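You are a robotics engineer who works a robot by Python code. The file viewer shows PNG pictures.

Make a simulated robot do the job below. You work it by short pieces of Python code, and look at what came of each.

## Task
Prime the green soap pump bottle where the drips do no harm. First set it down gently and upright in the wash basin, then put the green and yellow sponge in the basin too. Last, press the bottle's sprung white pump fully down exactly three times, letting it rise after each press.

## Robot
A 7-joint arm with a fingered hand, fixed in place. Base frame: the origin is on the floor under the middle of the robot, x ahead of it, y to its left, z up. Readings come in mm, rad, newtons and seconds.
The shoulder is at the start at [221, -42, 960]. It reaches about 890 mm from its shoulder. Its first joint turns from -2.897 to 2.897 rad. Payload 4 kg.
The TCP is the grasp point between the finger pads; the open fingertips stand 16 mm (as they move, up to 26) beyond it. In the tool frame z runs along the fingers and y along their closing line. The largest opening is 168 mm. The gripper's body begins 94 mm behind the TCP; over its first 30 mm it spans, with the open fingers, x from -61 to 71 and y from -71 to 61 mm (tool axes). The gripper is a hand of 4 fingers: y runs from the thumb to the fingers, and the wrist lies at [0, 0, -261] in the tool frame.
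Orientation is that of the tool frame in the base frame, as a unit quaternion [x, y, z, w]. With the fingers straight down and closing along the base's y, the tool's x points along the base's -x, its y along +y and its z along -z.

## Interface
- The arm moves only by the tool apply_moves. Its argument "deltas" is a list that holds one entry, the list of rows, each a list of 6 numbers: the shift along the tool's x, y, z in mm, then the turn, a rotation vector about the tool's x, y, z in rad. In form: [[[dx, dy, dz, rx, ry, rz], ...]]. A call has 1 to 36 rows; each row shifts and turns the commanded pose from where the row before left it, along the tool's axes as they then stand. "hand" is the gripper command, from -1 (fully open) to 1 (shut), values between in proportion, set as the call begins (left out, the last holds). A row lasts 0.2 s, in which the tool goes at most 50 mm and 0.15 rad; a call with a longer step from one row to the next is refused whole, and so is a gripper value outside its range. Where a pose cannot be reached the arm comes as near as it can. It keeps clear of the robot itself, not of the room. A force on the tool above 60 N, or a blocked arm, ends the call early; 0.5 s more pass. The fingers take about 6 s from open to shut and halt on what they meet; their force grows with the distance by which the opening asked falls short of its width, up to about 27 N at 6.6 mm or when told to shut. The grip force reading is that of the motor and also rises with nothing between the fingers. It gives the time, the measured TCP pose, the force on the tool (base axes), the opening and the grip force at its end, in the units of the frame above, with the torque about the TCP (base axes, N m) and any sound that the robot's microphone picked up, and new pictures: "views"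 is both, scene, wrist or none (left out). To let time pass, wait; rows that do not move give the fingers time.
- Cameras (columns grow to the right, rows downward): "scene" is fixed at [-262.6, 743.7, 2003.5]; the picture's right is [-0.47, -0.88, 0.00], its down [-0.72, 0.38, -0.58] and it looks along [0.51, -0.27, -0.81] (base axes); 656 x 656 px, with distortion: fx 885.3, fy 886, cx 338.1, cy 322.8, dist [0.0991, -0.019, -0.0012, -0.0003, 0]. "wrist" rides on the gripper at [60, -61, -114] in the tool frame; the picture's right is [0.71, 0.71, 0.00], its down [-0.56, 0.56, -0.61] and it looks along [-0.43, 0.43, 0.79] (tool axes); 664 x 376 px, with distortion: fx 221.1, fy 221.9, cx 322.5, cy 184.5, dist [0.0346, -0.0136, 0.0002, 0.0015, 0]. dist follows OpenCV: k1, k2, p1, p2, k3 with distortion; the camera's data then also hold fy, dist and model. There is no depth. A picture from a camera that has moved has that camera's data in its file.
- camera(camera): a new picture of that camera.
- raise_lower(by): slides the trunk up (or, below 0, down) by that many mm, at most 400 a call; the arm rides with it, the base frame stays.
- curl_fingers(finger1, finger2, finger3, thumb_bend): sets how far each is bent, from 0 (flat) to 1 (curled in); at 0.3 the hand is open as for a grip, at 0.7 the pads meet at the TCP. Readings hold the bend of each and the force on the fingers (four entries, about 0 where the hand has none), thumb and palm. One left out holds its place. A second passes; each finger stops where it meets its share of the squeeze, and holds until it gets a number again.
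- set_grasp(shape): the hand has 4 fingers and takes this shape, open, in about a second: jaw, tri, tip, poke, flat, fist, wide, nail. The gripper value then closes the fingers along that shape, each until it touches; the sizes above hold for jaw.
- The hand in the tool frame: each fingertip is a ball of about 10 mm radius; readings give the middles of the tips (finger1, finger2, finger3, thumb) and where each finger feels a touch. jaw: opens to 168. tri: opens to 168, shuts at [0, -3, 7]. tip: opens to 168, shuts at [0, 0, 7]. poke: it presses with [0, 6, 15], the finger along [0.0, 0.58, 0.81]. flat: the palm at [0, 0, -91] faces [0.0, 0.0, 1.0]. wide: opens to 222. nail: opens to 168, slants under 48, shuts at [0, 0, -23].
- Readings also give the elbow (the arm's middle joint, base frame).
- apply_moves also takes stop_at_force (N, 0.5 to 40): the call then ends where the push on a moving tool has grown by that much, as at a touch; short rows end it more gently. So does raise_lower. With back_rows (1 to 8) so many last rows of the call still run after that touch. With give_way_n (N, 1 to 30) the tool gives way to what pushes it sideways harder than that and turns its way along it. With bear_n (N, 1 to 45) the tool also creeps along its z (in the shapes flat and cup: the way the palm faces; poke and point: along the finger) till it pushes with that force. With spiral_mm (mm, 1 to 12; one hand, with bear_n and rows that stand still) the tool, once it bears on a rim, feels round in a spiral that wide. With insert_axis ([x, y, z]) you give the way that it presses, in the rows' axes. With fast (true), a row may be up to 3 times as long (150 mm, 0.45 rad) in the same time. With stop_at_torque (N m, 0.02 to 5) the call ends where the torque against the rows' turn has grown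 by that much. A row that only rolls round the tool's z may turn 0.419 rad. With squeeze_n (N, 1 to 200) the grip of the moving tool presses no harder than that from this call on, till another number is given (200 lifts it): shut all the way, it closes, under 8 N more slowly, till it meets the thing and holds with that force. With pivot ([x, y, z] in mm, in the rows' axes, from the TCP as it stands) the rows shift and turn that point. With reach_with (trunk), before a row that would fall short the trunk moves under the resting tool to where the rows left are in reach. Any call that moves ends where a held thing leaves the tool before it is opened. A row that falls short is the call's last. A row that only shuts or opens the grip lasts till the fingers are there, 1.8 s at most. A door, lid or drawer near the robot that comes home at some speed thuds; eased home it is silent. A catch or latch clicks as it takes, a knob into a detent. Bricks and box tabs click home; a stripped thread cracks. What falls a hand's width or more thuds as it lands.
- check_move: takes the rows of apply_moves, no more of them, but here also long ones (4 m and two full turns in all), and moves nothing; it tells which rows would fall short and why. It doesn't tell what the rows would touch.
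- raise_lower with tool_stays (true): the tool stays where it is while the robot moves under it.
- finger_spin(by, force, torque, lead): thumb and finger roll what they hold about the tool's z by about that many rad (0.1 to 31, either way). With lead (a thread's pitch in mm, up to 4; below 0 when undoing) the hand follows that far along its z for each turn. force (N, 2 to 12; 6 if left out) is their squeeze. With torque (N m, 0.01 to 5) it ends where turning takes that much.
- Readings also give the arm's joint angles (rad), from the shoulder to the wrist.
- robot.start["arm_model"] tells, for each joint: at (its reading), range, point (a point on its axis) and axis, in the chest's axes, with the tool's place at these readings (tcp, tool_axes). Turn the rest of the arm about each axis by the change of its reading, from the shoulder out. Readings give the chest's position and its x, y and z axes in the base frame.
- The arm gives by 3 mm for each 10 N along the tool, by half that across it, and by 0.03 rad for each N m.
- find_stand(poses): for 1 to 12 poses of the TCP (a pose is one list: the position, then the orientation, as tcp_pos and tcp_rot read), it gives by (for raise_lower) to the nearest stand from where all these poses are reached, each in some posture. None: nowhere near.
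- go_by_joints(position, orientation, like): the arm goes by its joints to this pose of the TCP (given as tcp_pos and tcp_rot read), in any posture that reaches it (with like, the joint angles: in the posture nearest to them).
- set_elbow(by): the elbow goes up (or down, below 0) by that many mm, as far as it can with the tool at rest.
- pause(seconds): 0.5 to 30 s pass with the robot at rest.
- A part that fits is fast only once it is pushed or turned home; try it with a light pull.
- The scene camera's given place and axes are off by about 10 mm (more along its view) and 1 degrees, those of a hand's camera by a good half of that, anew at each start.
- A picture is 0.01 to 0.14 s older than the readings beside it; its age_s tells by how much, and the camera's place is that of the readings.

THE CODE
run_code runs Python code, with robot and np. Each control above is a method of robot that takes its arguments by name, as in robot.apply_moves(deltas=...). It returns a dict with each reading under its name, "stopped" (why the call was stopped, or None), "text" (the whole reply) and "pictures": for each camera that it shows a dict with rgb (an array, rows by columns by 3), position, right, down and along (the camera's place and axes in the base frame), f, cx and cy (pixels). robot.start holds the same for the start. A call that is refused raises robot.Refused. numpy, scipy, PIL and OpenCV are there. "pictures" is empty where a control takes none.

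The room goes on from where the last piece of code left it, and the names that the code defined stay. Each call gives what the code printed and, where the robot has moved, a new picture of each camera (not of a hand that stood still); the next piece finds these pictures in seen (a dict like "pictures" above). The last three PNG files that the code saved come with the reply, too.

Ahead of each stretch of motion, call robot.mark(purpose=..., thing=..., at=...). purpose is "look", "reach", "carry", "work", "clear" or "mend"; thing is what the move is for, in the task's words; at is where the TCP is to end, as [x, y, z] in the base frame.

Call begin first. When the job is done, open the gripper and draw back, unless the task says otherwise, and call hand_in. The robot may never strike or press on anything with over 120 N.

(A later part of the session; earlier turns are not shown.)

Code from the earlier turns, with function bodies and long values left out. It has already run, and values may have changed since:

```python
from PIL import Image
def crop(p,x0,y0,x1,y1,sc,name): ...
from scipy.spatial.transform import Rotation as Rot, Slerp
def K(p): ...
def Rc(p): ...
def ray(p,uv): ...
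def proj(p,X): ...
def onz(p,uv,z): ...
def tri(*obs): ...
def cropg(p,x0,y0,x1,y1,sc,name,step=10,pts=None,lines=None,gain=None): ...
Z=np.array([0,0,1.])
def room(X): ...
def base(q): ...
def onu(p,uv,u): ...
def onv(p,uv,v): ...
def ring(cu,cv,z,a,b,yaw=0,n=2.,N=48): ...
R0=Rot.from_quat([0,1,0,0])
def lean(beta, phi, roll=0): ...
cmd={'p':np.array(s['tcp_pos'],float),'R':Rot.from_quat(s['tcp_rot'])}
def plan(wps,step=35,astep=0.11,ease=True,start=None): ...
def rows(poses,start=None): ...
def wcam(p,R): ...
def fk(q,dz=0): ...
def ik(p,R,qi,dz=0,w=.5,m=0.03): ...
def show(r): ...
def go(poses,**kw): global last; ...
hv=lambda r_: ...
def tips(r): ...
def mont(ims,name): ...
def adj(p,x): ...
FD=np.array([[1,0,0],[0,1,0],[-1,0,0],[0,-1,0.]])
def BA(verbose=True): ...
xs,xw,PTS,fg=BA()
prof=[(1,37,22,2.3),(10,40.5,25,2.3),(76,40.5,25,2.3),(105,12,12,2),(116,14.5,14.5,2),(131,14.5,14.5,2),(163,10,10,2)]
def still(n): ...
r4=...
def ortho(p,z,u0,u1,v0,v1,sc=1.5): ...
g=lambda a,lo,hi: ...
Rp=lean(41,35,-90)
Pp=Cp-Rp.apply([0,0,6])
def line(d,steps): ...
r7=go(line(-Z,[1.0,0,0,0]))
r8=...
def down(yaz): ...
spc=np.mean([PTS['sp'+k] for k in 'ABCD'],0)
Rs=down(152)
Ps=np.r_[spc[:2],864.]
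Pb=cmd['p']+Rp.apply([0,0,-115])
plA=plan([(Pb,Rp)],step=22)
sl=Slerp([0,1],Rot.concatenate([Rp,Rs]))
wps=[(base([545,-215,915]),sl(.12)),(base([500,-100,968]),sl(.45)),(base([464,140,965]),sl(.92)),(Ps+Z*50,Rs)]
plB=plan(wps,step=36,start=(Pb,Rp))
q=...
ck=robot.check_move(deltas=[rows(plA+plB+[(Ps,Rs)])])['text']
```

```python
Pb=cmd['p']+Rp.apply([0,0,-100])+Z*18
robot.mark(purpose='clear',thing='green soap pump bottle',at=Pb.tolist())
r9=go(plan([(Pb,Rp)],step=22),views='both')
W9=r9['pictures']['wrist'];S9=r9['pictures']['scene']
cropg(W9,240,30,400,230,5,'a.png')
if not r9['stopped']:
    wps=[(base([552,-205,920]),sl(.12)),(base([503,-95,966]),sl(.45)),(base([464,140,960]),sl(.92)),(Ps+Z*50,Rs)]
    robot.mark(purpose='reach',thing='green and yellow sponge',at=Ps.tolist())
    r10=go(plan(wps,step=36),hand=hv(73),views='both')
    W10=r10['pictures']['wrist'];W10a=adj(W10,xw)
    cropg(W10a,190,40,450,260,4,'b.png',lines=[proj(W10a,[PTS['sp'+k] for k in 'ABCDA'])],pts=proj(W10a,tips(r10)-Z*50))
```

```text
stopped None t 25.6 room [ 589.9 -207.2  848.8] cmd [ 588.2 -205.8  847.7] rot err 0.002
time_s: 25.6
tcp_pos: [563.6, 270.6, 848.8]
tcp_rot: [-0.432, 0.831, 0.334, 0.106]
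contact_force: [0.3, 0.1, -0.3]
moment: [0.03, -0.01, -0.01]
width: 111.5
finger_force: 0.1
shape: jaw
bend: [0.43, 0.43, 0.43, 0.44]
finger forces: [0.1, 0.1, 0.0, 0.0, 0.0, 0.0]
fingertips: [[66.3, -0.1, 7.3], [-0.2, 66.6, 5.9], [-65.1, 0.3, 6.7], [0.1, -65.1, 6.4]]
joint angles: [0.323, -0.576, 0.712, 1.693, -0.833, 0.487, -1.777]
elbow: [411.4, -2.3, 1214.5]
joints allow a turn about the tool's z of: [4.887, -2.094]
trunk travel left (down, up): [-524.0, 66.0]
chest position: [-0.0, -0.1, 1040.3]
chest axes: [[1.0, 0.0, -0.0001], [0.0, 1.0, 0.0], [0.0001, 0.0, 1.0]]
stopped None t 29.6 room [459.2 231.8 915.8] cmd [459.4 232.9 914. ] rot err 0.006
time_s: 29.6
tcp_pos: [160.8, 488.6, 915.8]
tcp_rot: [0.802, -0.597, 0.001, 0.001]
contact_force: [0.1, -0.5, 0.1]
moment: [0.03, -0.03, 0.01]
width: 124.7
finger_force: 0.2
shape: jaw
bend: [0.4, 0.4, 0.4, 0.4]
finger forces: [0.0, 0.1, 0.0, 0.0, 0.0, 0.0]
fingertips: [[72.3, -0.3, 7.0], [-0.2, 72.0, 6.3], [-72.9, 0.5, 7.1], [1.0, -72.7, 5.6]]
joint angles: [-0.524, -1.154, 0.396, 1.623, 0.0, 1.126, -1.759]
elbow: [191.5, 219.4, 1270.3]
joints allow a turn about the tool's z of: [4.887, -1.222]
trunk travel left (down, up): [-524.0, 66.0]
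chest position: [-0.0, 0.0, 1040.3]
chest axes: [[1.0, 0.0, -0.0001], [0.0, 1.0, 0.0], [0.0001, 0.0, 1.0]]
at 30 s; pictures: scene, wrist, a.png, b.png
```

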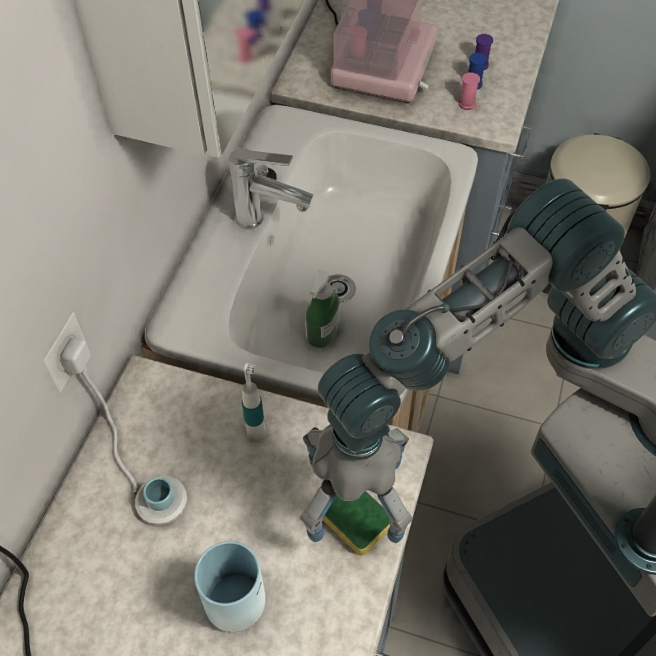

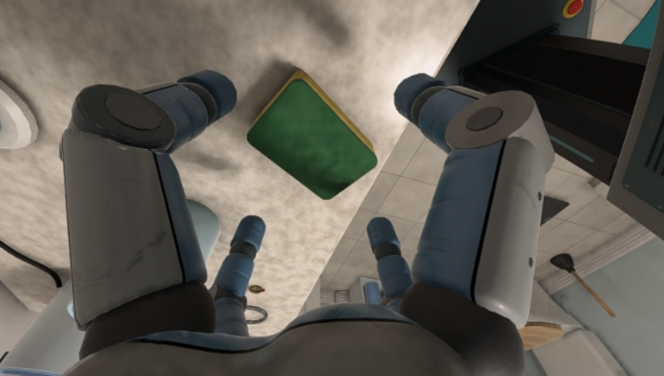

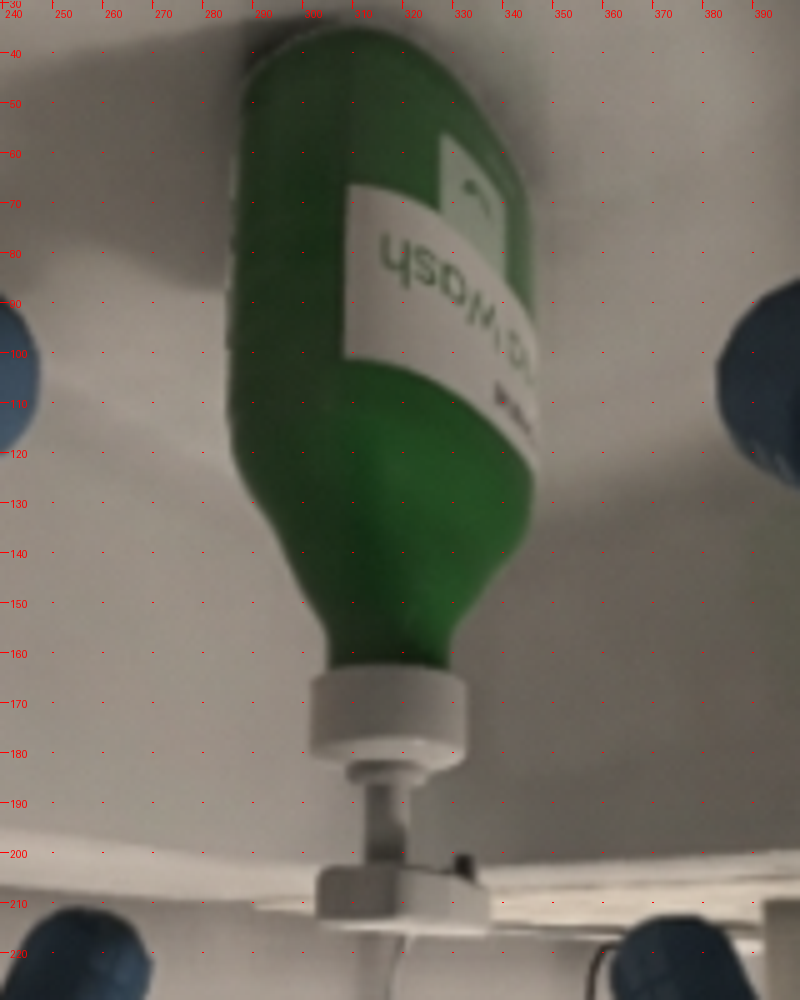

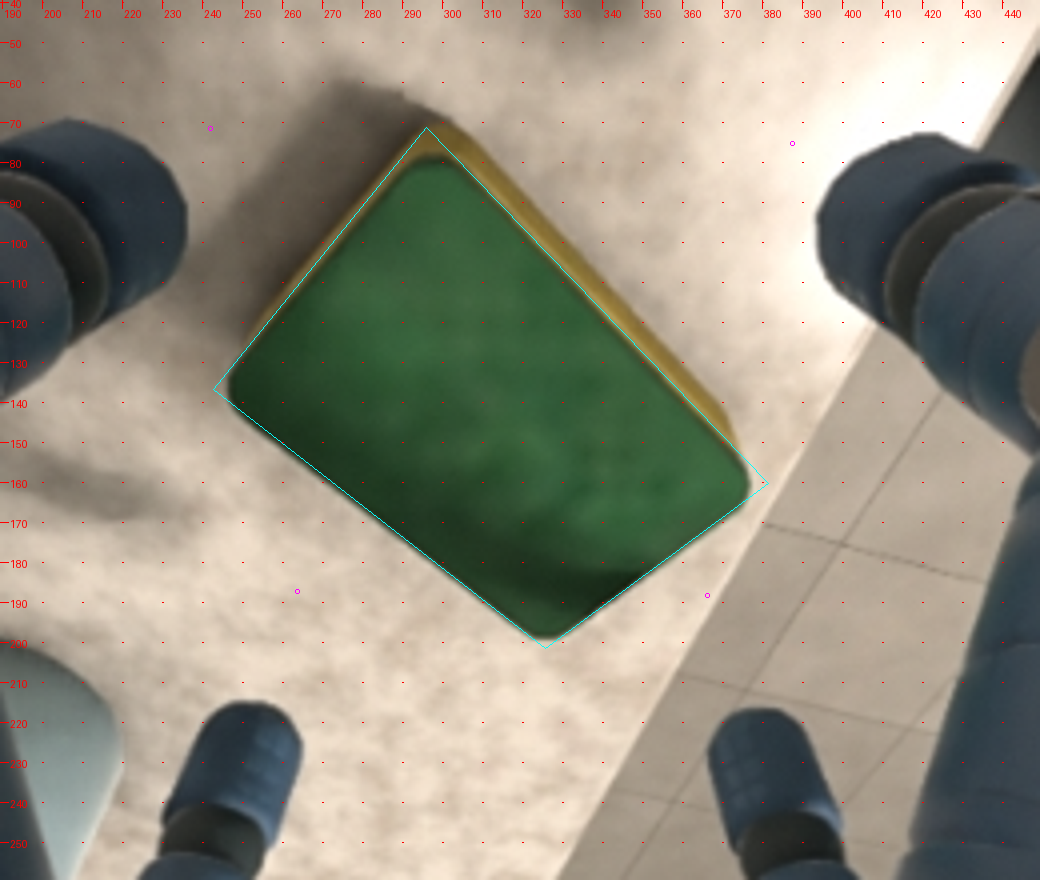

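```python
Ps=base([459.2,233.6,864])
robot.mark(purpose='reach',thing='green and yellow sponge',at=Ps.tolist())
r11=go(plan([(Ps,Rs)],step=14),hand=hv(67))
if not r11['stopped'] and np.linalg.norm(r11['contact_force'])<2.5:
    r12=go(still(4),hand=1,squeeze_n=8,views='both')
```

```text
stopped None t 31.1 room [458.8 232.6 866.1] cmd [459.2 233.6 864. ] rot err 0.004
time_s: 31.1
tcp_pos: [159.9, 488.9, 866.1]
tcp_rot: [0.803, -0.596, 0.001, 0.001]
contact_force: [0.1, -0.1, -0.8]
moment: [0.02, 0.0, -0.04]
width: 112.9
finger_force: 0.1
shape: jaw
bend: [0.43, 0.43, 0.43, 0.43]
finger forces: [0.0, 0.1, 0.1, 0.0, 0.1, 0.0]
fingertips: [[66.4, -0.1, 7.4], [-0.1, 65.6, 5.5], [-67.5, -0.5, 7.2], [-0.4, -67.1, 5.7]]
joint angles: [-0.51, -1.169, 0.482, 1.679, 0.0, 0.984, -1.756]
elbow: [189.0, 232.4, 1256.3]
joints allow a turn about the tool's z of: [4.887, -1.222]
trunk travel left (down, up): [-524.0, 66.0]
chest position: [-0.1, 0.2, 1040.3]
chest axes: [[1.0, 0.0, 0.0], [0.0, 1.0, -0.0003], [0.0, 0.0003, 1.0]]
stopped None t 35.4 room [458.8 232.6 866.6] cmd [459.2 233.6 864. ] rot err 0.005
time_s: 35.4
tcp_pos: [159.9, 488.9, 866.6]
tcp_rot: [0.803, -0.596, 0.002, 0.001]
contact_force: [-0.2, -0.5, 0.6]
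mean force: [0.0, -0.03, 0.31]
moment: [-0.04, 0.02, -0.01]
width: 56.0
finger_force: 7.9
shape: jaw
bend: [0.63, 0.51, 0.62, 0.56]
finger forces: [0.0, 0.0, 0.0, 0.1, 0.1, 0.0]
fingertips: [[26.1, 0.1, 6.5], [0.1, 48.8, 5.9], [-26.7, -0.3, 6.5], [0.4, -38.3, 6.3]]
joint angles: [-0.51, -1.171, 0.48, 1.679, 0.0, 0.984, -1.756]
elbow: [189.0, 232.4, 1256.3]
joints allow a turn about the tool's z of: [4.887, -1.222]
trunk travel left (down, up): [-524.0, 66.0]
chest position: [-0.1, 0.1, 1040.3]
chest axes: [[1.0, 0.0, 0.0], [0.0, 1.0, -0.0002], [0.0, 0.0002, 1.0]]
at 35 s; pictures: scene, wrist
```

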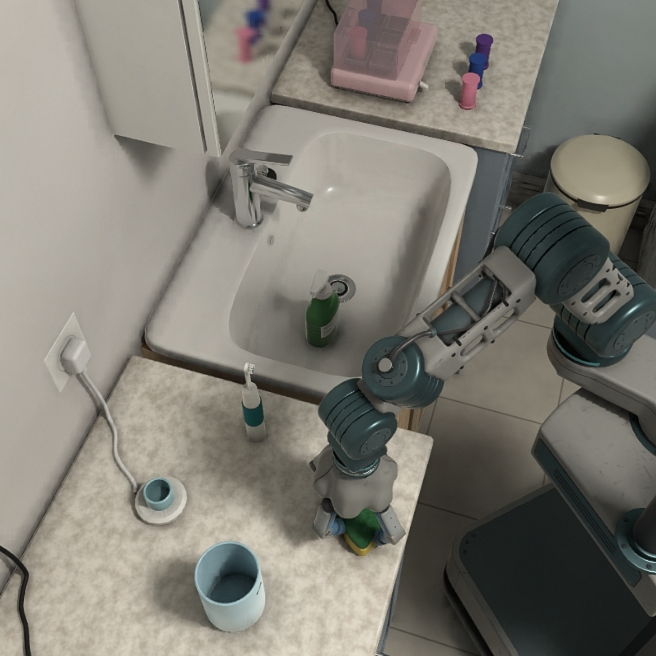

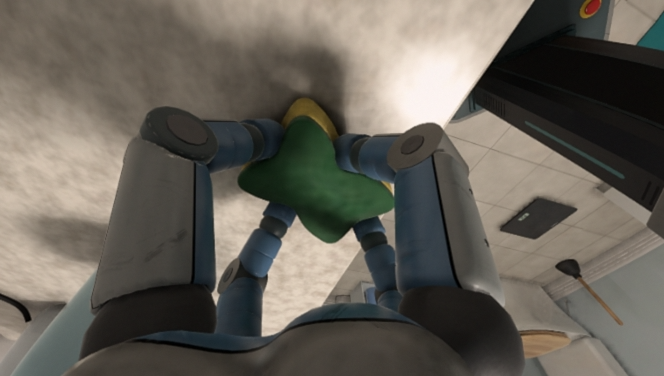

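```python
Rq=down(105); Pq=base([612,-365,703+21+1])
robot.mark(purpose='carry',thing='green and yellow sponge',at=Pq.tolist())
r13=go(plan([(base([464,222,915]),Rs)],step=16),views='both')
wps=[(base([495,90,955]),down(145)),(base([535,-130,955]),down(127)),(base([585,-325,895]),down(108)),(base([609,-362,805]),Rq),(Pq+Z*18,Rq)]
pl=plan(wps,step=30); q=np.array(r13['joint angles'])
for p,R in pl:
    q,e=ik(p,R,q); T=room(p+R.apply(np.r_[FD*78-Z*53,FD*50+Z*15,[[60,-61,-124]]])); print(room(p).round(),'dhead',np.linalg.norm(T-[628,-150,866],axis=1).min().round(),'dtap',np.linalg.norm(T-[682,-251,922],axis=1).min().round(),q.round(2),round(e,1))
print(robot.check_move(deltas=[rows(pl+[(Pq,Rq)])])['text'])
```

```text
stopped None t 37.1 room [465.3 221.9 916.5] cmd [464. 222. 915.] rot err 0.002
time_s: 37.1
tcp_pos: [172.1, 485.9, 916.5]
tcp_rot: [0.803, -0.595, 0.0, 0.001]
contact_force: [0.5, -0.5, -0.1]
moment: [0.01, 0.02, 0.04]
width: 53.5
finger_force: 8.1
shape: jaw
bend: [0.63, 0.52, 0.62, 0.56]
finger forces: [0.1, 0.1, 0.1, 0.0, 0.1, 0.1]
fingertips: [[23.7, 0.3, 6.1], [0.0, 47.0, 5.1], [-26.1, -0.4, 6.8], [0.4, -36.0, 6.0]]
joint angles: [-0.506, -1.145, 0.386, 1.635, 0.0, 1.122, -1.784]
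elbow: [196.4, 212.0, 1270.5]
joints allow a turn about the tool's z of: [4.887, -1.222]
trunk travel left (down, up): [-524.0, 66.0]
chest position: [-0.1, 0.2, 1040.3]
chest axes: [[1.0, 0.0, 0.0], [0.0, 1.0, -0.0003], [0.0, 0.0003, 1.0]]
[466. 214. 918.] dhead 356.0 dtap 444.0 [-0.49 -1.15  0.38  1.65 -0.    1.12 -1.79] 0.0
[471. 195. 925.] dhead 338.0 dtap 428.0 [-0.46 -1.15  0.34  1.66 -0.    1.13 -1.81] 0.0
[477. 167. 934.] dhead 314.0 dtap 406.0 [-0.41 -1.14  0.31  1.69 -0.    1.15 -1.84] 0.0
[484. 140. 943.] dhead 289.0 dtap 380.0 [-0.37 -1.13  0.27  1.7  -0.    1.17 -1.87] 0.0
[490. 112. 950.] dhead 262.0 dtap 353.0 [-0.32 -1.12  0.24  1.72 -0.    1.18 -1.9 ] 0.0
[496.  84. 956.] dhead 237.0 dtap 326.0 [-0.28 -1.1   0.22  1.73 -0.    1.2  -1.93] 0.0
[502.  56. 960.] dhead 211.0 dtap 299.0 [-0.23 -1.08  0.2   1.74 -0.    1.2  -1.95] 0.0
[507.  28. 962.] dhead 186.0 dtap 273.0 [-0.19 -1.06  0.19  1.74 -0.    1.21 -1.98] 0.0
[512.  -0. 962.] dhead 162.0 dtap 246.0 [-0.15 -1.03  0.19  1.75 -0.    1.21 -2.  ] 0.0
[517. -29. 962.] dhead 140.0 dtap 220.0 [-0.11 -1.    0.19  1.75 -0.    1.21 -2.03] 0.0
[522. -58. 960.] dhead 120.0 dtap 195.0 [-0.07 -0.97  0.2   1.74 -0.    1.2  -2.06] 0.0
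[527. -88. 958.] dhead 106.0 dtap 172.0 [-0.03 -0.94  0.21  1.73 -0.    1.2  -2.09] 0.0
[ 533. -118.  956.] dhead 99.0 dtap 151.0 [ 0.   -0.9   0.23  1.71 -0.    1.2  -2.12] 0.0
[ 539. -149.  953.] dhead 92.0 dtap 131.0 [ 0.03 -0.85  0.26  1.68 -0.    1.2  -2.15] 0.0
[ 545. -181.  951.] dhead 81.0 dtap 115.0 [ 0.06 -0.81  0.3   1.64 -0.    1.21 -2.18] 0.0
[ 551. -211.  947.] dhead 82.0 dtap 106.0 [ 0.08 -0.76  0.35  1.59 -0.    1.21 -2.2 ] 0.0
[ 558. -241.  941.] dhead 94.0 dtap 86.0 [ 0.09 -0.71  0.4   1.53 -0.    1.21 -2.22] 0.0
[ 565. -269.  932.] dhead 112.0 dtap 72.0 [ 0.1  -0.66  0.46  1.47 -0.    1.21 -2.23] 0.0
[ 573. -294.  920.] dhead 128.0 dtap 65.0 [ 0.1  -0.61  0.52  1.41 -0.    1.21 -2.23] 0.0
[ 581. -316.  905.] dhead 136.0 dtap 59.0 [ 0.1  -0.56  0.6   1.35 -0.    1.2  -2.23] 0.0
[ 589. -334.  884.] dhead 144.0 dtap 64.0 [ 0.09 -0.53  0.68  1.29 -0.    1.18 -2.23] 0.0
[ 598. -347.  859.] dhead 141.0 dtap 75.0 [ 0.09 -0.49  0.76  1.24 -0.    1.14 -2.24] 0.0
[ 605. -357.  831.] dhead 140.0 dtap 93.0 [ 0.08 -0.47  0.84  1.19 -0.    1.11 -2.24] 0.0
[ 609. -362.  802.] dhead 143.0 dtap 113.0 [ 0.07 -0.45  0.92  1.16 -0.    1.06 -2.24] 0.0
[ 611. -365.  772.] dhead 150.0 dtap 134.0 [ 0.06 -0.44  0.98  1.15 -0.    1.01 -2.24] 0.0
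[ 612. -365.  752.] dhead 157.0 dtap 150.0 [ 0.06 -0.44  1.03  1.14 -0.    0.97 -2.24] 0.0
[ 612. -365.  743.] dhead 160.0 dtap 157.0 [ 0.06 -0.44  1.05  1.13 -0.    0.96 -2.24] 0.0
every row is in reach
fingertips at the last pose, as now bent (base frame): [[680.0, 153.0, 721.0], [651.0, 197.0, 721.0], [705.0, 196.0, 720.0], [723.0, 156.0, 721.0]]
at 37 s; pictures: scene, wrist
```

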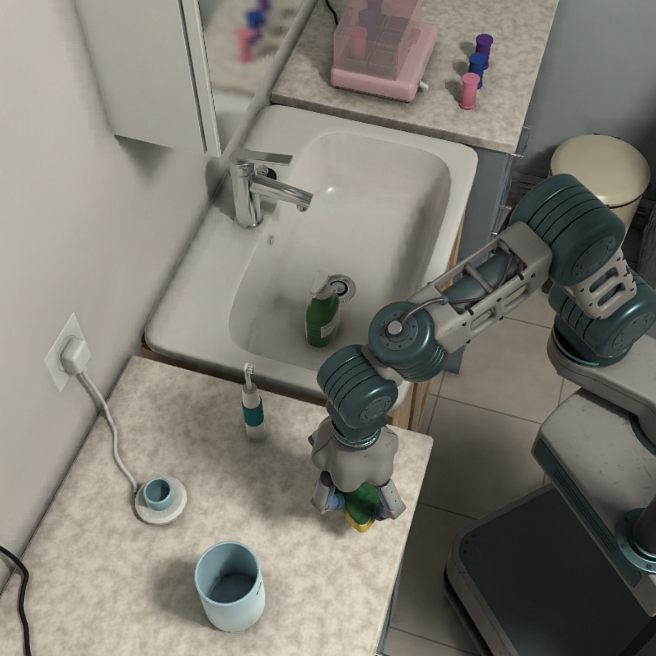

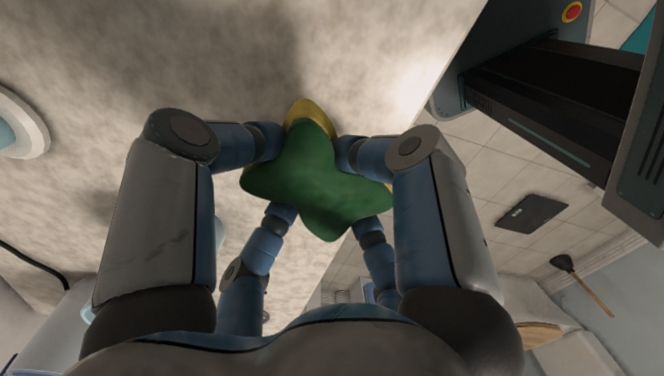

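```python
Pq=base([612,-365,727])
robot.mark(purpose='carry',thing='green and yellow sponge',at=Pq.tolist())
r14=go(pl,views='both')
if not r14['stopped']:
    r15=go(plan([(Pq,Rq)],step=5),stop_at_force=3,views='both')
```

```text
stopped None t 43.0 room [ 612.6 -367.   745.3] cmd [ 612. -365.  743.] rot err 0.005
time_s: 43.0
tcp_pos: [692.7, 173.7, 745.3]
tcp_rot: [-0.501, 0.865, -0.001, 0.002]
contact_force: [0.1, -1.0, -0.2]
moment: [0.02, 0.02, -0.04]
width: 52.7
finger_force: 8.0
shape: jaw
bend: [0.63, 0.52, 0.62, 0.56]
finger forces: [0.0, 0.1, 0.0, 0.0, 0.0, 0.1]
fingertips: [[23.7, 0.3, 6.1], [0.0, 47.0, 5.1], [-26.1, -0.4, 6.8], [0.4, -36.0, 6.0]]
joint angles: [0.04, -0.412, 1.042, 1.143, 0.003, 0.953, -2.251]
elbow: [456.3, 81.6, 1139.8]
joints allow a turn about the tool's z of: [5.411, -0.698]
trunk travel left (down, up): [-524.0, 66.0]
chest position: [-0.0, 0.0, 1040.3]
chest axes: [[1.0, 0.0, -0.0001], [0.0, 1.0, -0.0001], [0.0001, 0.0001, 1.0]]
stopped None t 44.6 room [ 612.1 -367.8  729.3] cmd [ 612. -365.  727.] rot err 0.005
time_s: 44.6
tcp_pos: [692.9, 172.8, 729.3]
tcp_rot: [-0.501, 0.865, -0.001, 0.002]
contact_force: [-0.6, -0.5, 0.3]
moment: [-0.05, 0.01, 0.0]
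width: 52.7
finger_force: 8.2
shape: jaw
bend: [0.63, 0.52, 0.62, 0.56]
finger forces: [0.0, 0.1, 0.0, 0.0, 0.0, 0.1]
fingertips: [[23.7, 0.3, 6.1], [0.0, 47.0, 5.1], [-26.1, -0.4, 6.8], [0.4, -36.0, 6.0]]
joint angles: [0.037, -0.407, 1.079, 1.134, 0.002, 0.925, -2.253]
elbow: [459.1, 84.1, 1131.8]
joints allow a turn about the tool's z of: [5.411, -0.698]
trunk travel left (down, up): [-524.0, 66.0]
chest position: [-0.0, 0.0, 1040.3]
chest axes: [[1.0, 0.0, -0.0001], [0.0, 1.0, -0.0001], [0.0001, 0.0001, 1.0]]
at 45 s; pictures: scene, wrist
```

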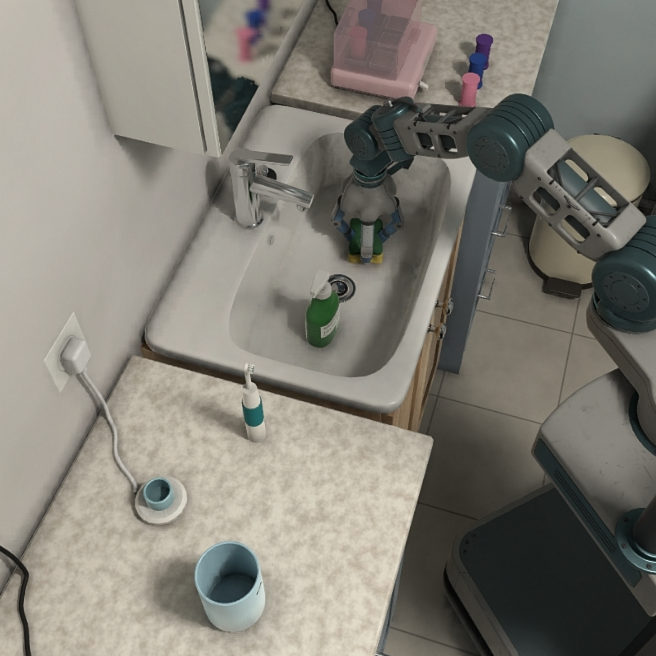

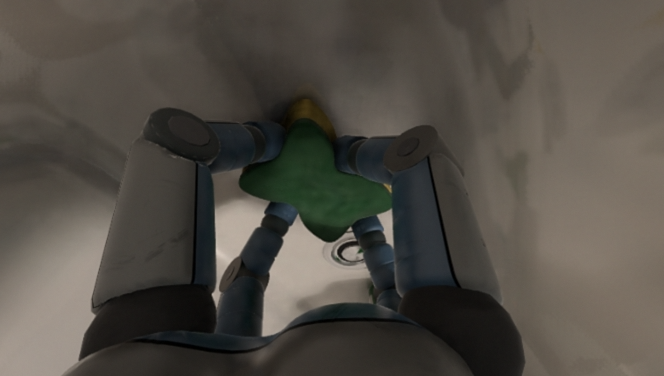

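```python
Pu=base([604,-362,800])
robot.mark(purpose='clear',thing='green and yellow sponge',at=Pu.tolist())
r16=go(line(-Z,[2,0,0,0,0,0]),hand=hv(70),views='both')
Image.fromarray(r16['pictures']['wrist']['rgb']).save('a.png')
if r16['width']>112:
    r17=go(plan([(Pu,Rq)],step=22),views='both')
```

```text
stopped None t 45.9 room [ 612.8 -366.1  725.9] cmd [ 612. -365.  725.] rot err 0.005
time_s: 45.9
tcp_pos: [692.2, 174.5, 725.9]
tcp_rot: [-0.501, 0.865, -0.001, 0.002]
contact_force: [-1.3, -0.7, 0.4]
mean force: [0.04, 0.02, 0.45]
moment: [0.0, 0.0, 0.01]
width: 121.6
finger_force: 0.2
shape: jaw
bend: [0.41, 0.41, 0.41, 0.41]
finger forces: [0.0, 0.0, 0.0, 0.0, 0.0, 0.0]
fingertips: [[70.3, -0.4, 7.0], [0.4, 69.1, 6.7], [-69.6, -0.1, 7.3], [0.1, -70.2, 7.2]]
joint angles: [0.037, -0.405, 1.084, 1.133, 0.003, 0.922, -2.253]
elbow: [457.6, 84.6, 1134.0]
joints allow a turn about the tool's z of: [5.411, -0.698]
trunk travel left (down, up): [-524.0, 66.0]
chest position: [-0.0, 0.0, 1040.3]
chest axes: [[1.0, 0.0, -0.0001], [0.0, 1.0, -0.0001], [0.0001, 0.0001, 1.0]]
stopped None t 47.5 room [ 603.8 -363.5  801.5] cmd [ 604. -362.  800.] rot err 0.005
time_s: 47.5
tcp_pos: [684.0, 169.9, 801.5]
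tcp_rot: [-0.501, 0.865, -0.001, 0.002]
contact_force: [0.0, 0.5, 0.0]
moment: [0.04, 0.02, 0.02]
width: 121.5
finger_force: 0.1
shape: jaw
bend: [0.41, 0.41, 0.41, 0.41]
finger forces: [0.0, 0.0, 0.0, 0.0, 0.1, 0.0]
fingertips: [[70.3, -0.4, 7.0], [0.4, 69.1, 6.7], [-69.6, -0.1, 7.3], [0.1, -70.2, 7.2]]
joint angles: [0.059, -0.435, 0.892, 1.213, 0.003, 1.033, -2.246]
elbow: [440.1, 73.5, 1175.0]
joints allow a turn about the tool's z of: [5.411, -0.698]
trunk travel left (down, up): [-524.0, 66.0]
chest position: [-0.1, 0.0, 1040.3]
chest axes: [[1.0, 0.0, 0.0], [0.0, 1.0, 0.0], [0.0, 0.0, 1.0]]
at 48 s; pictures: scene, wrist, a.png
```

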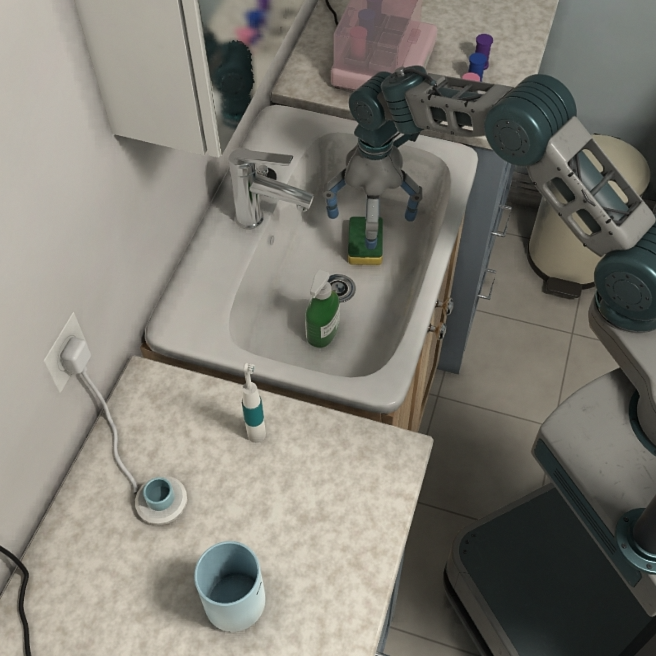

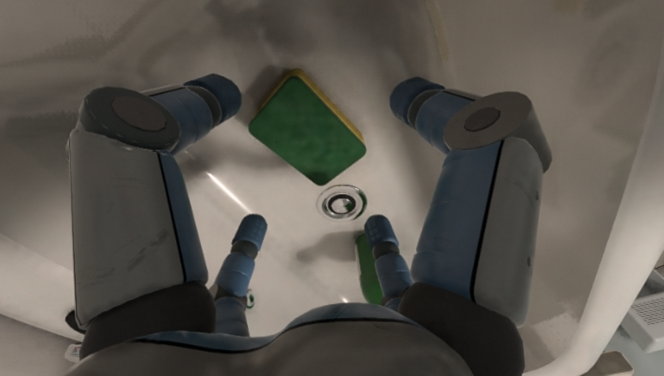

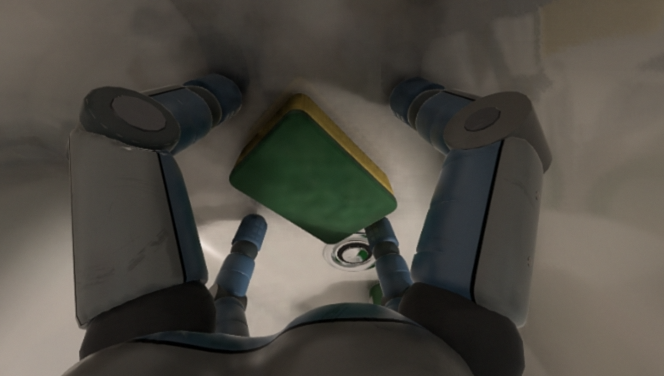

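```python
def pose(r): return np.array(r['tcp_pos'],float),Rot.from_quat(r['tcp_rot'])
p4,R4=pose(r4);p7,R7=pose(r7)
H=p7+R7.apply(R4.inv().apply(base([794.3,129.4,1006.3])-p4)); print('head by grasp',room(H))
W9a=adj(W9,xw); Sn=adj(seen['scene'],xs)
hu,hv_,hz=room(H); ZF=hz-163.3
L=lambda P:[proj(P,ring(hu,hv_,ZF+h,a,b,np.radians(-5),n)) for h,a,b,n in prof]
mont([cropg(W9a,275,25,360,225,5,None,lines=L(W9a)),cropg(Sn,295,260,355,355,10,None,lines=L(Sn)),cropg(Sn,295,260,355,355,10,None,gain=(60,200))],'a.png')
fd=np.array([0,.58,.81]);fd/=np.linalg.norm(fd); tilt=np.arctan2(fd[1],fd[2])
def pokeR(yaz,t=tilt): return down(yaz)*Rot.from_rotvec([t,0,0])
tipc=np.array([0,6,15])-10*fd
for yaz in (120,135,150,165):
    R=pokeR(yaz); p=H+Z*10-R.apply(tipc); q,e=ik(p,R,np.array(r17['joint angles'])); print(yaz,R.apply(fd),q,e,'cam',room(p+R.apply([60,-61,-124])))
robot.mark(purpose='reach',thing="bottle's sprung white pump",at=(H+Z*30).tolist())
r18=robot.set_grasp(shape='poke');print(r18['text'])
```

```text
head by grasp [ 628.449 -149.743  866.112]
120 [ 0. -0. -1.] [-0.183 -1.055  0.548  1.76   0.788  0.611 -2.182] 0.0018640583465786085 cam [ 563.262 -156.837 1018.134]
135 [ 0. -0. -1.] [-0.054 -1.167  0.463  1.886  0.654  0.454 -2.318] 0.0022706283187123857 cam [ 567.32  -173.467 1018.134]
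150 [ 0.  0. -1.] [ 0.065 -1.223  0.395  1.977  0.497  0.309 -2.512] 0.0025493378571901657 cam [ 575.543 -188.48  1018.134]
165 [-0.  0. -1.] [ 0.177 -1.227  0.356  2.021  0.303  0.201 -2.763] 0.0027195849177712532 cam [ 587.371 -200.853 1018.134]
time_s: 49.1
tcp_pos: [683.9, 170.0, 801.1]
tcp_rot: [-0.501, 0.865, -0.001, 0.002]
contact_force: [-0.7, 1.0, -0.6]
moment: [-0.04, 0.02, 0.0]
width: 0.4
finger_force: 0.0
shape: poke
bend: [0.72, 0.72, 0.73, 0.7]
finger forces: [0.0, 0.0, 0.0, 0.0, 0.0, 0.0]
fingertips: [[20.1, -0.3, -21.9], [-0.8, 21.6, -22.2], [-20.4, 0.0, -23.6], [-0.1, 3.7, 4.7]]
joint angles: [0.059, -0.435, 0.894, 1.211, 0.003, 1.035, -2.246]
elbow: [440.1, 73.5, 1175.0]
trunk travel left (down, up): [-524.0, 66.0]
chest position: [-0.0, 0.0, 1040.3]
chest axes: [[1.0, 0.0, -0.0001], [0.0, 1.0, -0.0001], [0.0001, 0.0001, 1.0]]
at 49 s; pictures: scene, wrist, a.png
```

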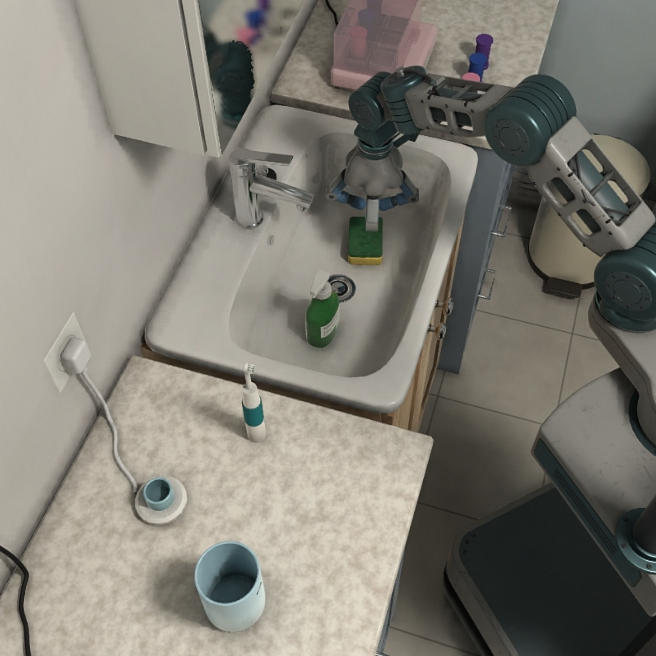

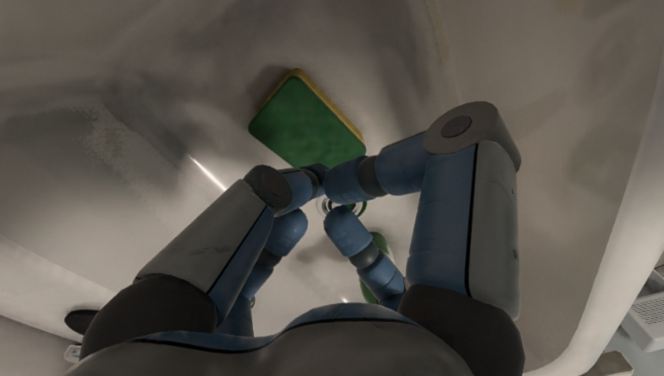

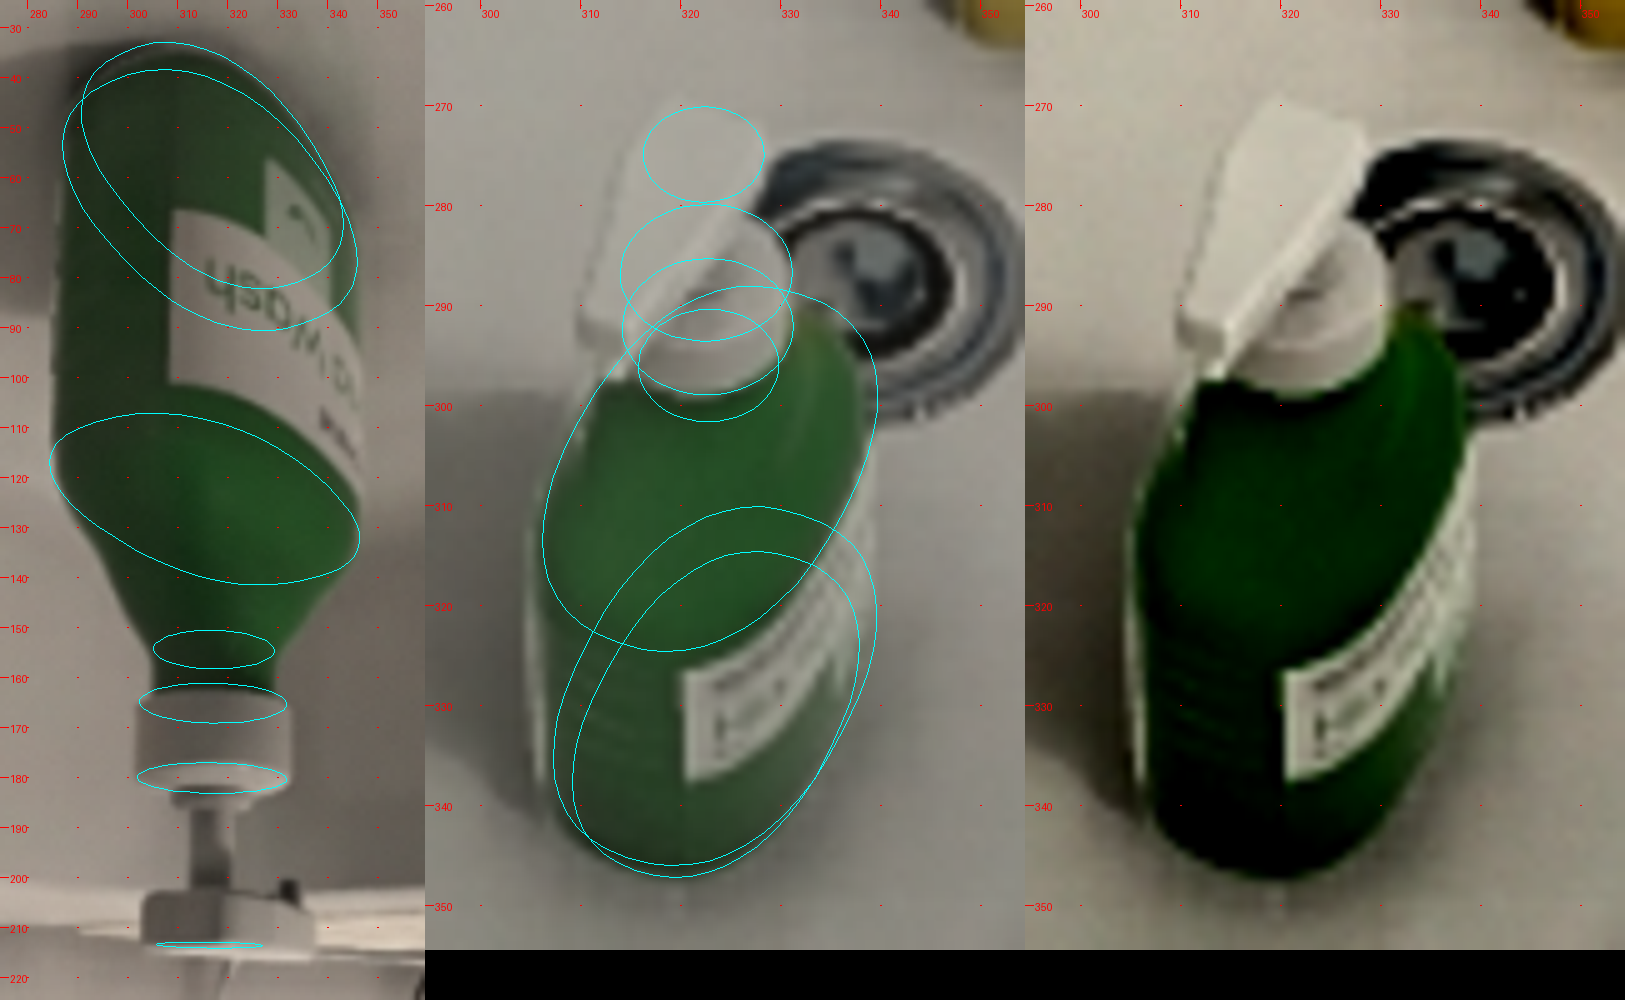

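```python
H=base([628.8,-149.2,866.1]); tipc=np.array([0,3.0,5.0])
def capsules(p,R):
    out=[]
    for i in range(4):
        d=FD[i]; b=d*42-Z*93
        k,t=(d*77-Z*53,d*21-Z*22) if i<3 else (d*38-Z*40,tipc)
        out+=[(p+R.apply(a+(bb-a)*x),11) for a,bb in ((b,k),(k,t)) for x in np.linspace(0,1,8)]
    out+=[(p+R.apply([0,0,-115]),52),(p+R.apply([0,0,-180]),35),(p+R.apply([0,0,-261]),48)]
    return out
los=Sn['position']-H;los/=np.linalg.norm(los)
for yaz in (135,150,160,170):
  for t in (20,25,30,35):
    R=pokeR(yaz,np.radians(t)); p=H+Z*15-R.apply(tipc); q,e=ik(p,R,np.array(r17['joint angles']))
    cs=capsules(p,R); cs=cs[:24]+cs[24:48]+cs[64:]
    print(yaz,t,round(min(np.linalg.norm(np.cross(x-H,los))-r for x,r in cs)),q.round(2))
```

```text
135 20 1 [-0.06 -0.96  0.47  1.69  0.41  0.75 -2.44]
135 25 -4 [-0.06 -1.02  0.45  1.76  0.49  0.66 -2.42]
135 30 -10 [-0.06 -1.09  0.45  1.82  0.57  0.56 -2.38]
135 35 -14 [-0.06 -1.15  0.45  1.87  0.65  0.48 -2.34]
150 20 5 [ 0.02 -1.    0.44  1.73  0.3   0.68 -2.64]
150 25 3 [ 0.03 -1.07  0.41  1.81  0.36  0.57 -2.62]
150 30 0 [ 0.05 -1.14  0.39  1.89  0.42  0.45 -2.58]
150 35 -7 [ 0.06 -1.2   0.39  1.96  0.49  0.34 -2.53]
160 20 2 [ 0.07 -1.02  0.43  1.74  0.21  0.65 -2.79]
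160 25 -1 [ 0.09 -1.08  0.4   1.83  0.26  0.52 -2.76]
160 30 -6 [ 0.11 -1.15  0.37  1.91  0.31  0.39 -2.73]
160 35 -7 [ 0.13 -1.21  0.36  1.99  0.36  0.26 -2.69]
170 20 -2 [ 0.12 -1.02  0.43  1.74  0.12  0.63 -2.94]
170 25 -7 [ 0.15 -1.08  0.39  1.83  0.15  0.5  -2.92]
170 30 -8 [ 0.18 -1.14  0.37  1.92  0.19  0.36 -2.9 ]
170 35 -10 [ 0.21 -1.2   0.35  2.    0.22  0.22 -2.87]
at 49 s; pictures: none, as the robot has not moved
```

```python
Rk=pokeR(152,np.radians(27)); Pt=H+Z*10-Rk.apply(tipc)   # TCP at first touch
sl=Slerp([0,1],Rot.concatenate([Rq,Rk]))
wps=[(base([582,-325,868]),sl(.2)),(base([590,-225,912]),sl(.7)),(Pt+Z*14,Rk)]
pl=plan(wps,step=25,astep=0.1); q=np.array(r18['joint angles'])
tap=base([[u,-251,z] for u,z in [(682,922),(690,908),(710,925),(712,1009),(740,1003)]])
mt=[]
for p,R in pl:
    cs=capsules(p,R); q,e=ik(p,R,q)
    mt.append(min(np.linalg.norm(tap-x,axis=1).min()-r-12 for x,r in cs))
    print(room(p).round(),'tap',round(mt[-1]),'head',round(min(np.linalg.norm(H-x)-r for x,r in cs)),q.round(2))
ck=robot.check_move(deltas=[rows(pl+[(Pt-Z*30,Rk)])])['text'];print(ck)
if ck.startswith('every') and min(mt)>15:
    robot.mark(purpose='reach',thing="bottle's sprung white pump",at=(Pt+Z*14).tolist())
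    r19=go(pl,views='both')
    S19=adj(r19['pictures']['scene'],xs);W19=adj(r19['pictures']['wrist'],xw)
    print('tip',room(tips(r19)[3]))
    mont([cropg(S19,290,235,370,355,8,None,pts=proj(S19,[H,tips(r19)[3]]),gain=(30,200)),cropg(W19,260,110,420,270,6,None,pts=proj(W19,[H,tips(r19)[3]]))],'a.png')
```

```text
[ 602. -359.  806.] tap 71 head 133 [ 0.07 -0.45  0.86  1.24  0.01  1.03 -2.25]
[ 596. -353.  822.] tap 64 head 130 [ 0.09 -0.49  0.79  1.31  0.03  1.01 -2.28]
[ 589. -343.  842.] tap 48 head 129 [ 0.11 -0.55  0.7   1.4   0.05  0.99 -2.32]
[ 584. -331.  861.] tap 32 head 128 [ 0.12 -0.6   0.62  1.48  0.08  0.97 -2.35]
[ 580. -315.  878.] tap 24 head 129 [ 0.13 -0.66  0.53  1.56  0.11  0.94 -2.39]
[ 578. -297.  891.] tap 29 head 118 [ 0.14 -0.73  0.46  1.64  0.15  0.89 -2.44]
[ 579. -276.  901.] tap 44 head 106 [ 0.14 -0.79  0.39  1.71  0.19  0.85 -2.49]
[ 582. -255.  908.] tap 60 head 95 [ 0.13 -0.85  0.34  1.77  0.22  0.8  -2.52]
[ 588. -233.  912.] tap 64 head 83 [ 0.11 -0.91  0.31  1.81  0.26  0.74 -2.56]
[ 595. -211.  911.] tap 62 head 69 [ 0.09 -0.95  0.3   1.84  0.29  0.69 -2.58]
[ 606. -190.  908.] tap 63 head 48 [ 0.06 -0.99  0.31  1.86  0.32  0.64 -2.6 ]
[ 617. -170.  902.] tap 70 head 28 [ 0.03 -1.02  0.33  1.87  0.34  0.58 -2.62]
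[ 625. -155.  898.] tap 78 head 16 [ 0.01 -1.03  0.35  1.87  0.35  0.54 -2.64]
[ 629. -149.  896.] tap 82 head 13 [ 0.   -1.04  0.36  1.87  0.36  0.52 -2.64]
every row is in reach
fingertips at the last pose, as now bent (base frame): [[548.0, 316.0, 873.0], [524.0, 330.0, 864.0], [536.0, 354.0, 874.0], [551.0, 338.0, 848.0]]
stopped None t 52.3 room [ 629.4 -150.   898.4] cmd [ 629.2 -149.4  895.9] rot err 0.005
time_s: 52.3
tcp_pos: [551.1, 339.0, 898.4]
tcp_rot: [0.782, -0.579, 0.137, -0.186]
contact_force: [0.4, -0.4, -0.3]
moment: [0.01, 0.06, -0.02]
width: 0.4
finger_force: 0.0
shape: poke
bend: [0.73, 0.73, 0.73, 0.7]
finger forces: [0.0, 0.1, 0.0, 0.0, 0.0, 0.0]
fingertips: [[21.0, 0.5, -26.2], [-0.1, 20.5, -25.6], [-19.4, 0.0, -26.0], [-0.8, -0.2, 6.9]]
joint angles: [0.037, -1.077, 0.368, 1.847, 0.365, 0.539, -2.649]
elbow: [289.0, 104.2, 1273.4]
joints allow a turn about the tool's z of: [5.585, -0.349]
trunk travel left (down, up): [-524.0, 66.0]
chest position: [-0.2, 0.0, 1039.3]
chest axes: [[1.0, 0.0, 0.0001], [0.0, 1.0, -0.0001], [-0.0001, 0.0001, 1.0]]
tip [ 632.67  -150.806  892.327]
at 52 s; pictures: scene, wrist, a.png
```

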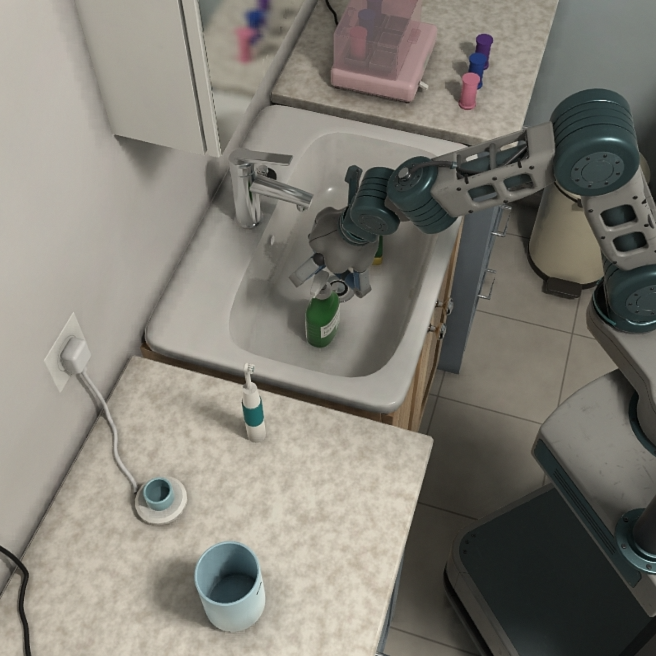

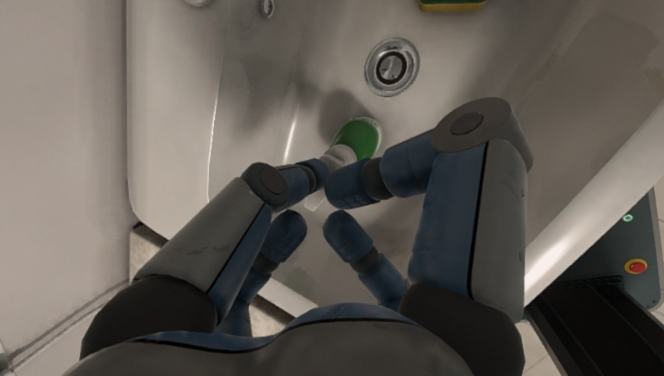

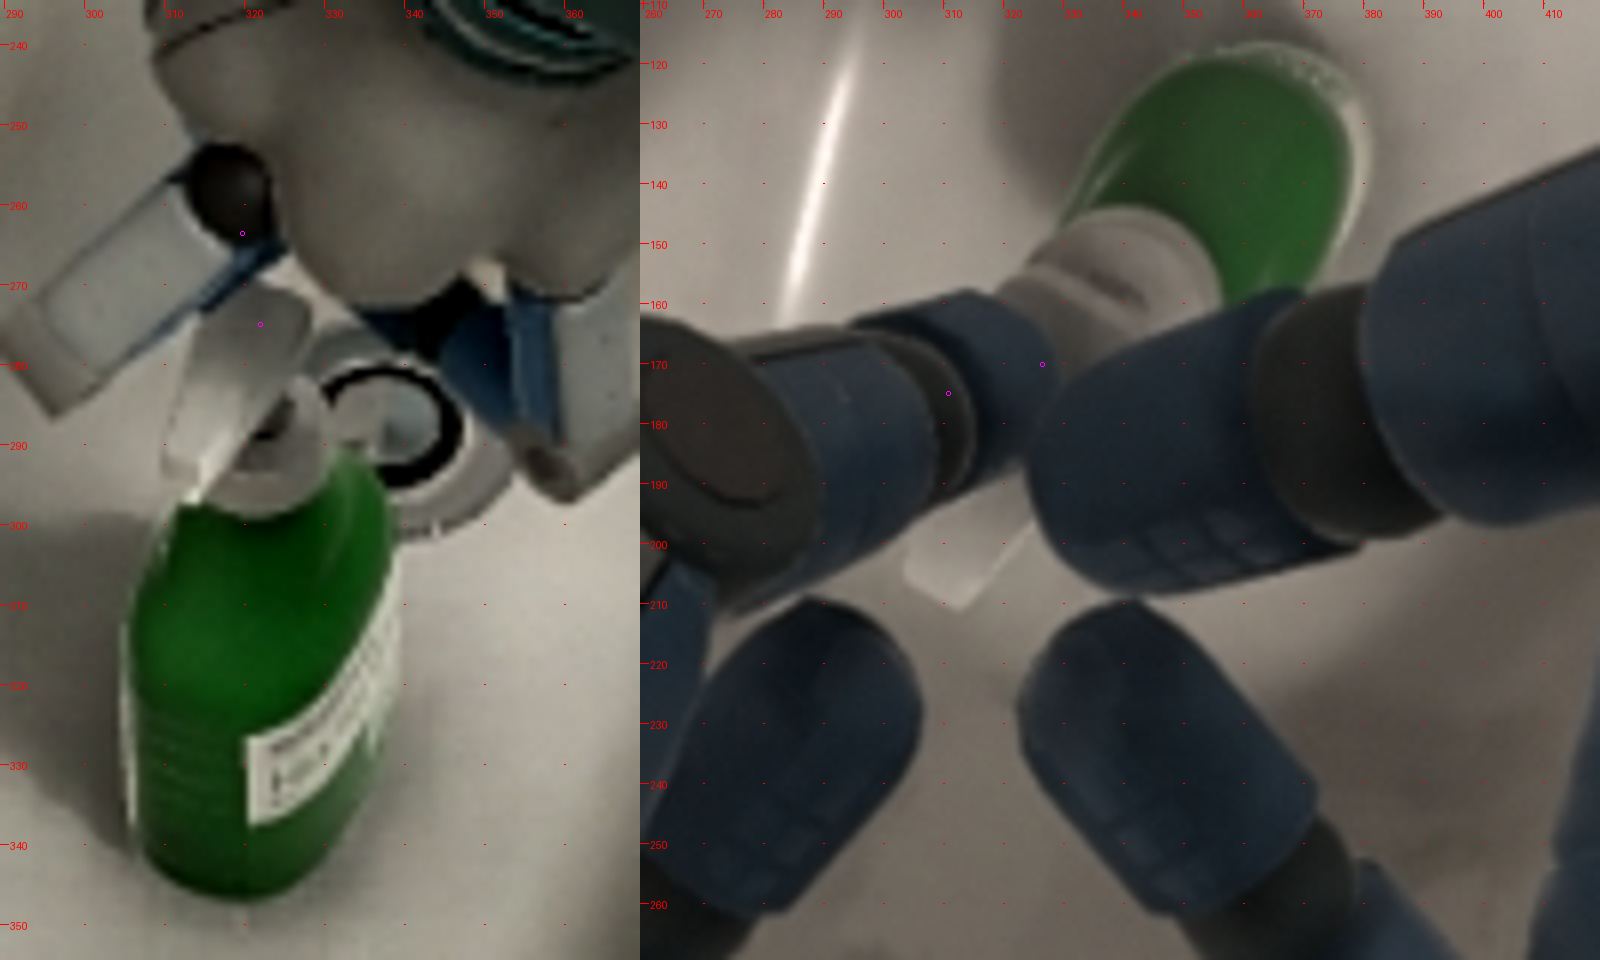

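```python
tipc=np.array([0,0,7.]); Pt=H+Z*10-Rk.apply(tipc)
def brief(r):
    t=room(tips(r)[3]); print('stop',r['stopped'],'t',r['time_s'],'cmd depth',round(Pt[2]-cmd['p'][2],1),'tip',t.round(1),'depth',round(H[2]+10-t[2],1),'F',room(r.get('mean force',r['contact_force'])).round(1),'thumb',r['fingertips'][3],r['finger forces'],r.get('touch'),[l for l in r['text'].split('\n') if 'sound' in l or 'hear' in l])
def goq(poses,**kw):
    r=robot.apply_moves(deltas=[rows(poses)],**kw)
    if r['stopped']: cmd['p']=np.array(r['tcp_pos'],float);cmd['R']=Rot.from_quat(r['tcp_rot'])
    else: cmd['p'],cmd['R']=poses[-1]
    brief(r); return r
dep=lambda ds:[(Pt-Z*d,Rk) for d in ds]
def look(rs,name='a.png'):
    mont([cropg(r['pictures']['scene'],297,258,347,352,8,None,gain=(30,200)) for r in rs],name)
    mont([cropg(r['pictures']['wrist'],290,110,390,230,4,None,gain=(0,170)) for r in rs],'w'+name)
robot.mark(purpose='work',thing="bottle's sprung white pump",at=(Pt-Z*16).tolist())
ra=goq(dep([-10,-5,-2,1,4,7,10,10,10,10]),views='both')
look([r19,ra])
```

```text
stop None t 54.4 cmd depth 10.0 tip [ 630.7 -149.6  870.3] depth 5.8 F [-0.2 -0.8  6.2] thumb [-0.8, -0.2, 6.9] [0.0, 0.0, 0.1, 0.1, 6.0, 0.0] [None, None, None, [0.8, -0.7, 17.6]] []
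at 54 s; pictures: scene, wrist, a.png, wa.png
```

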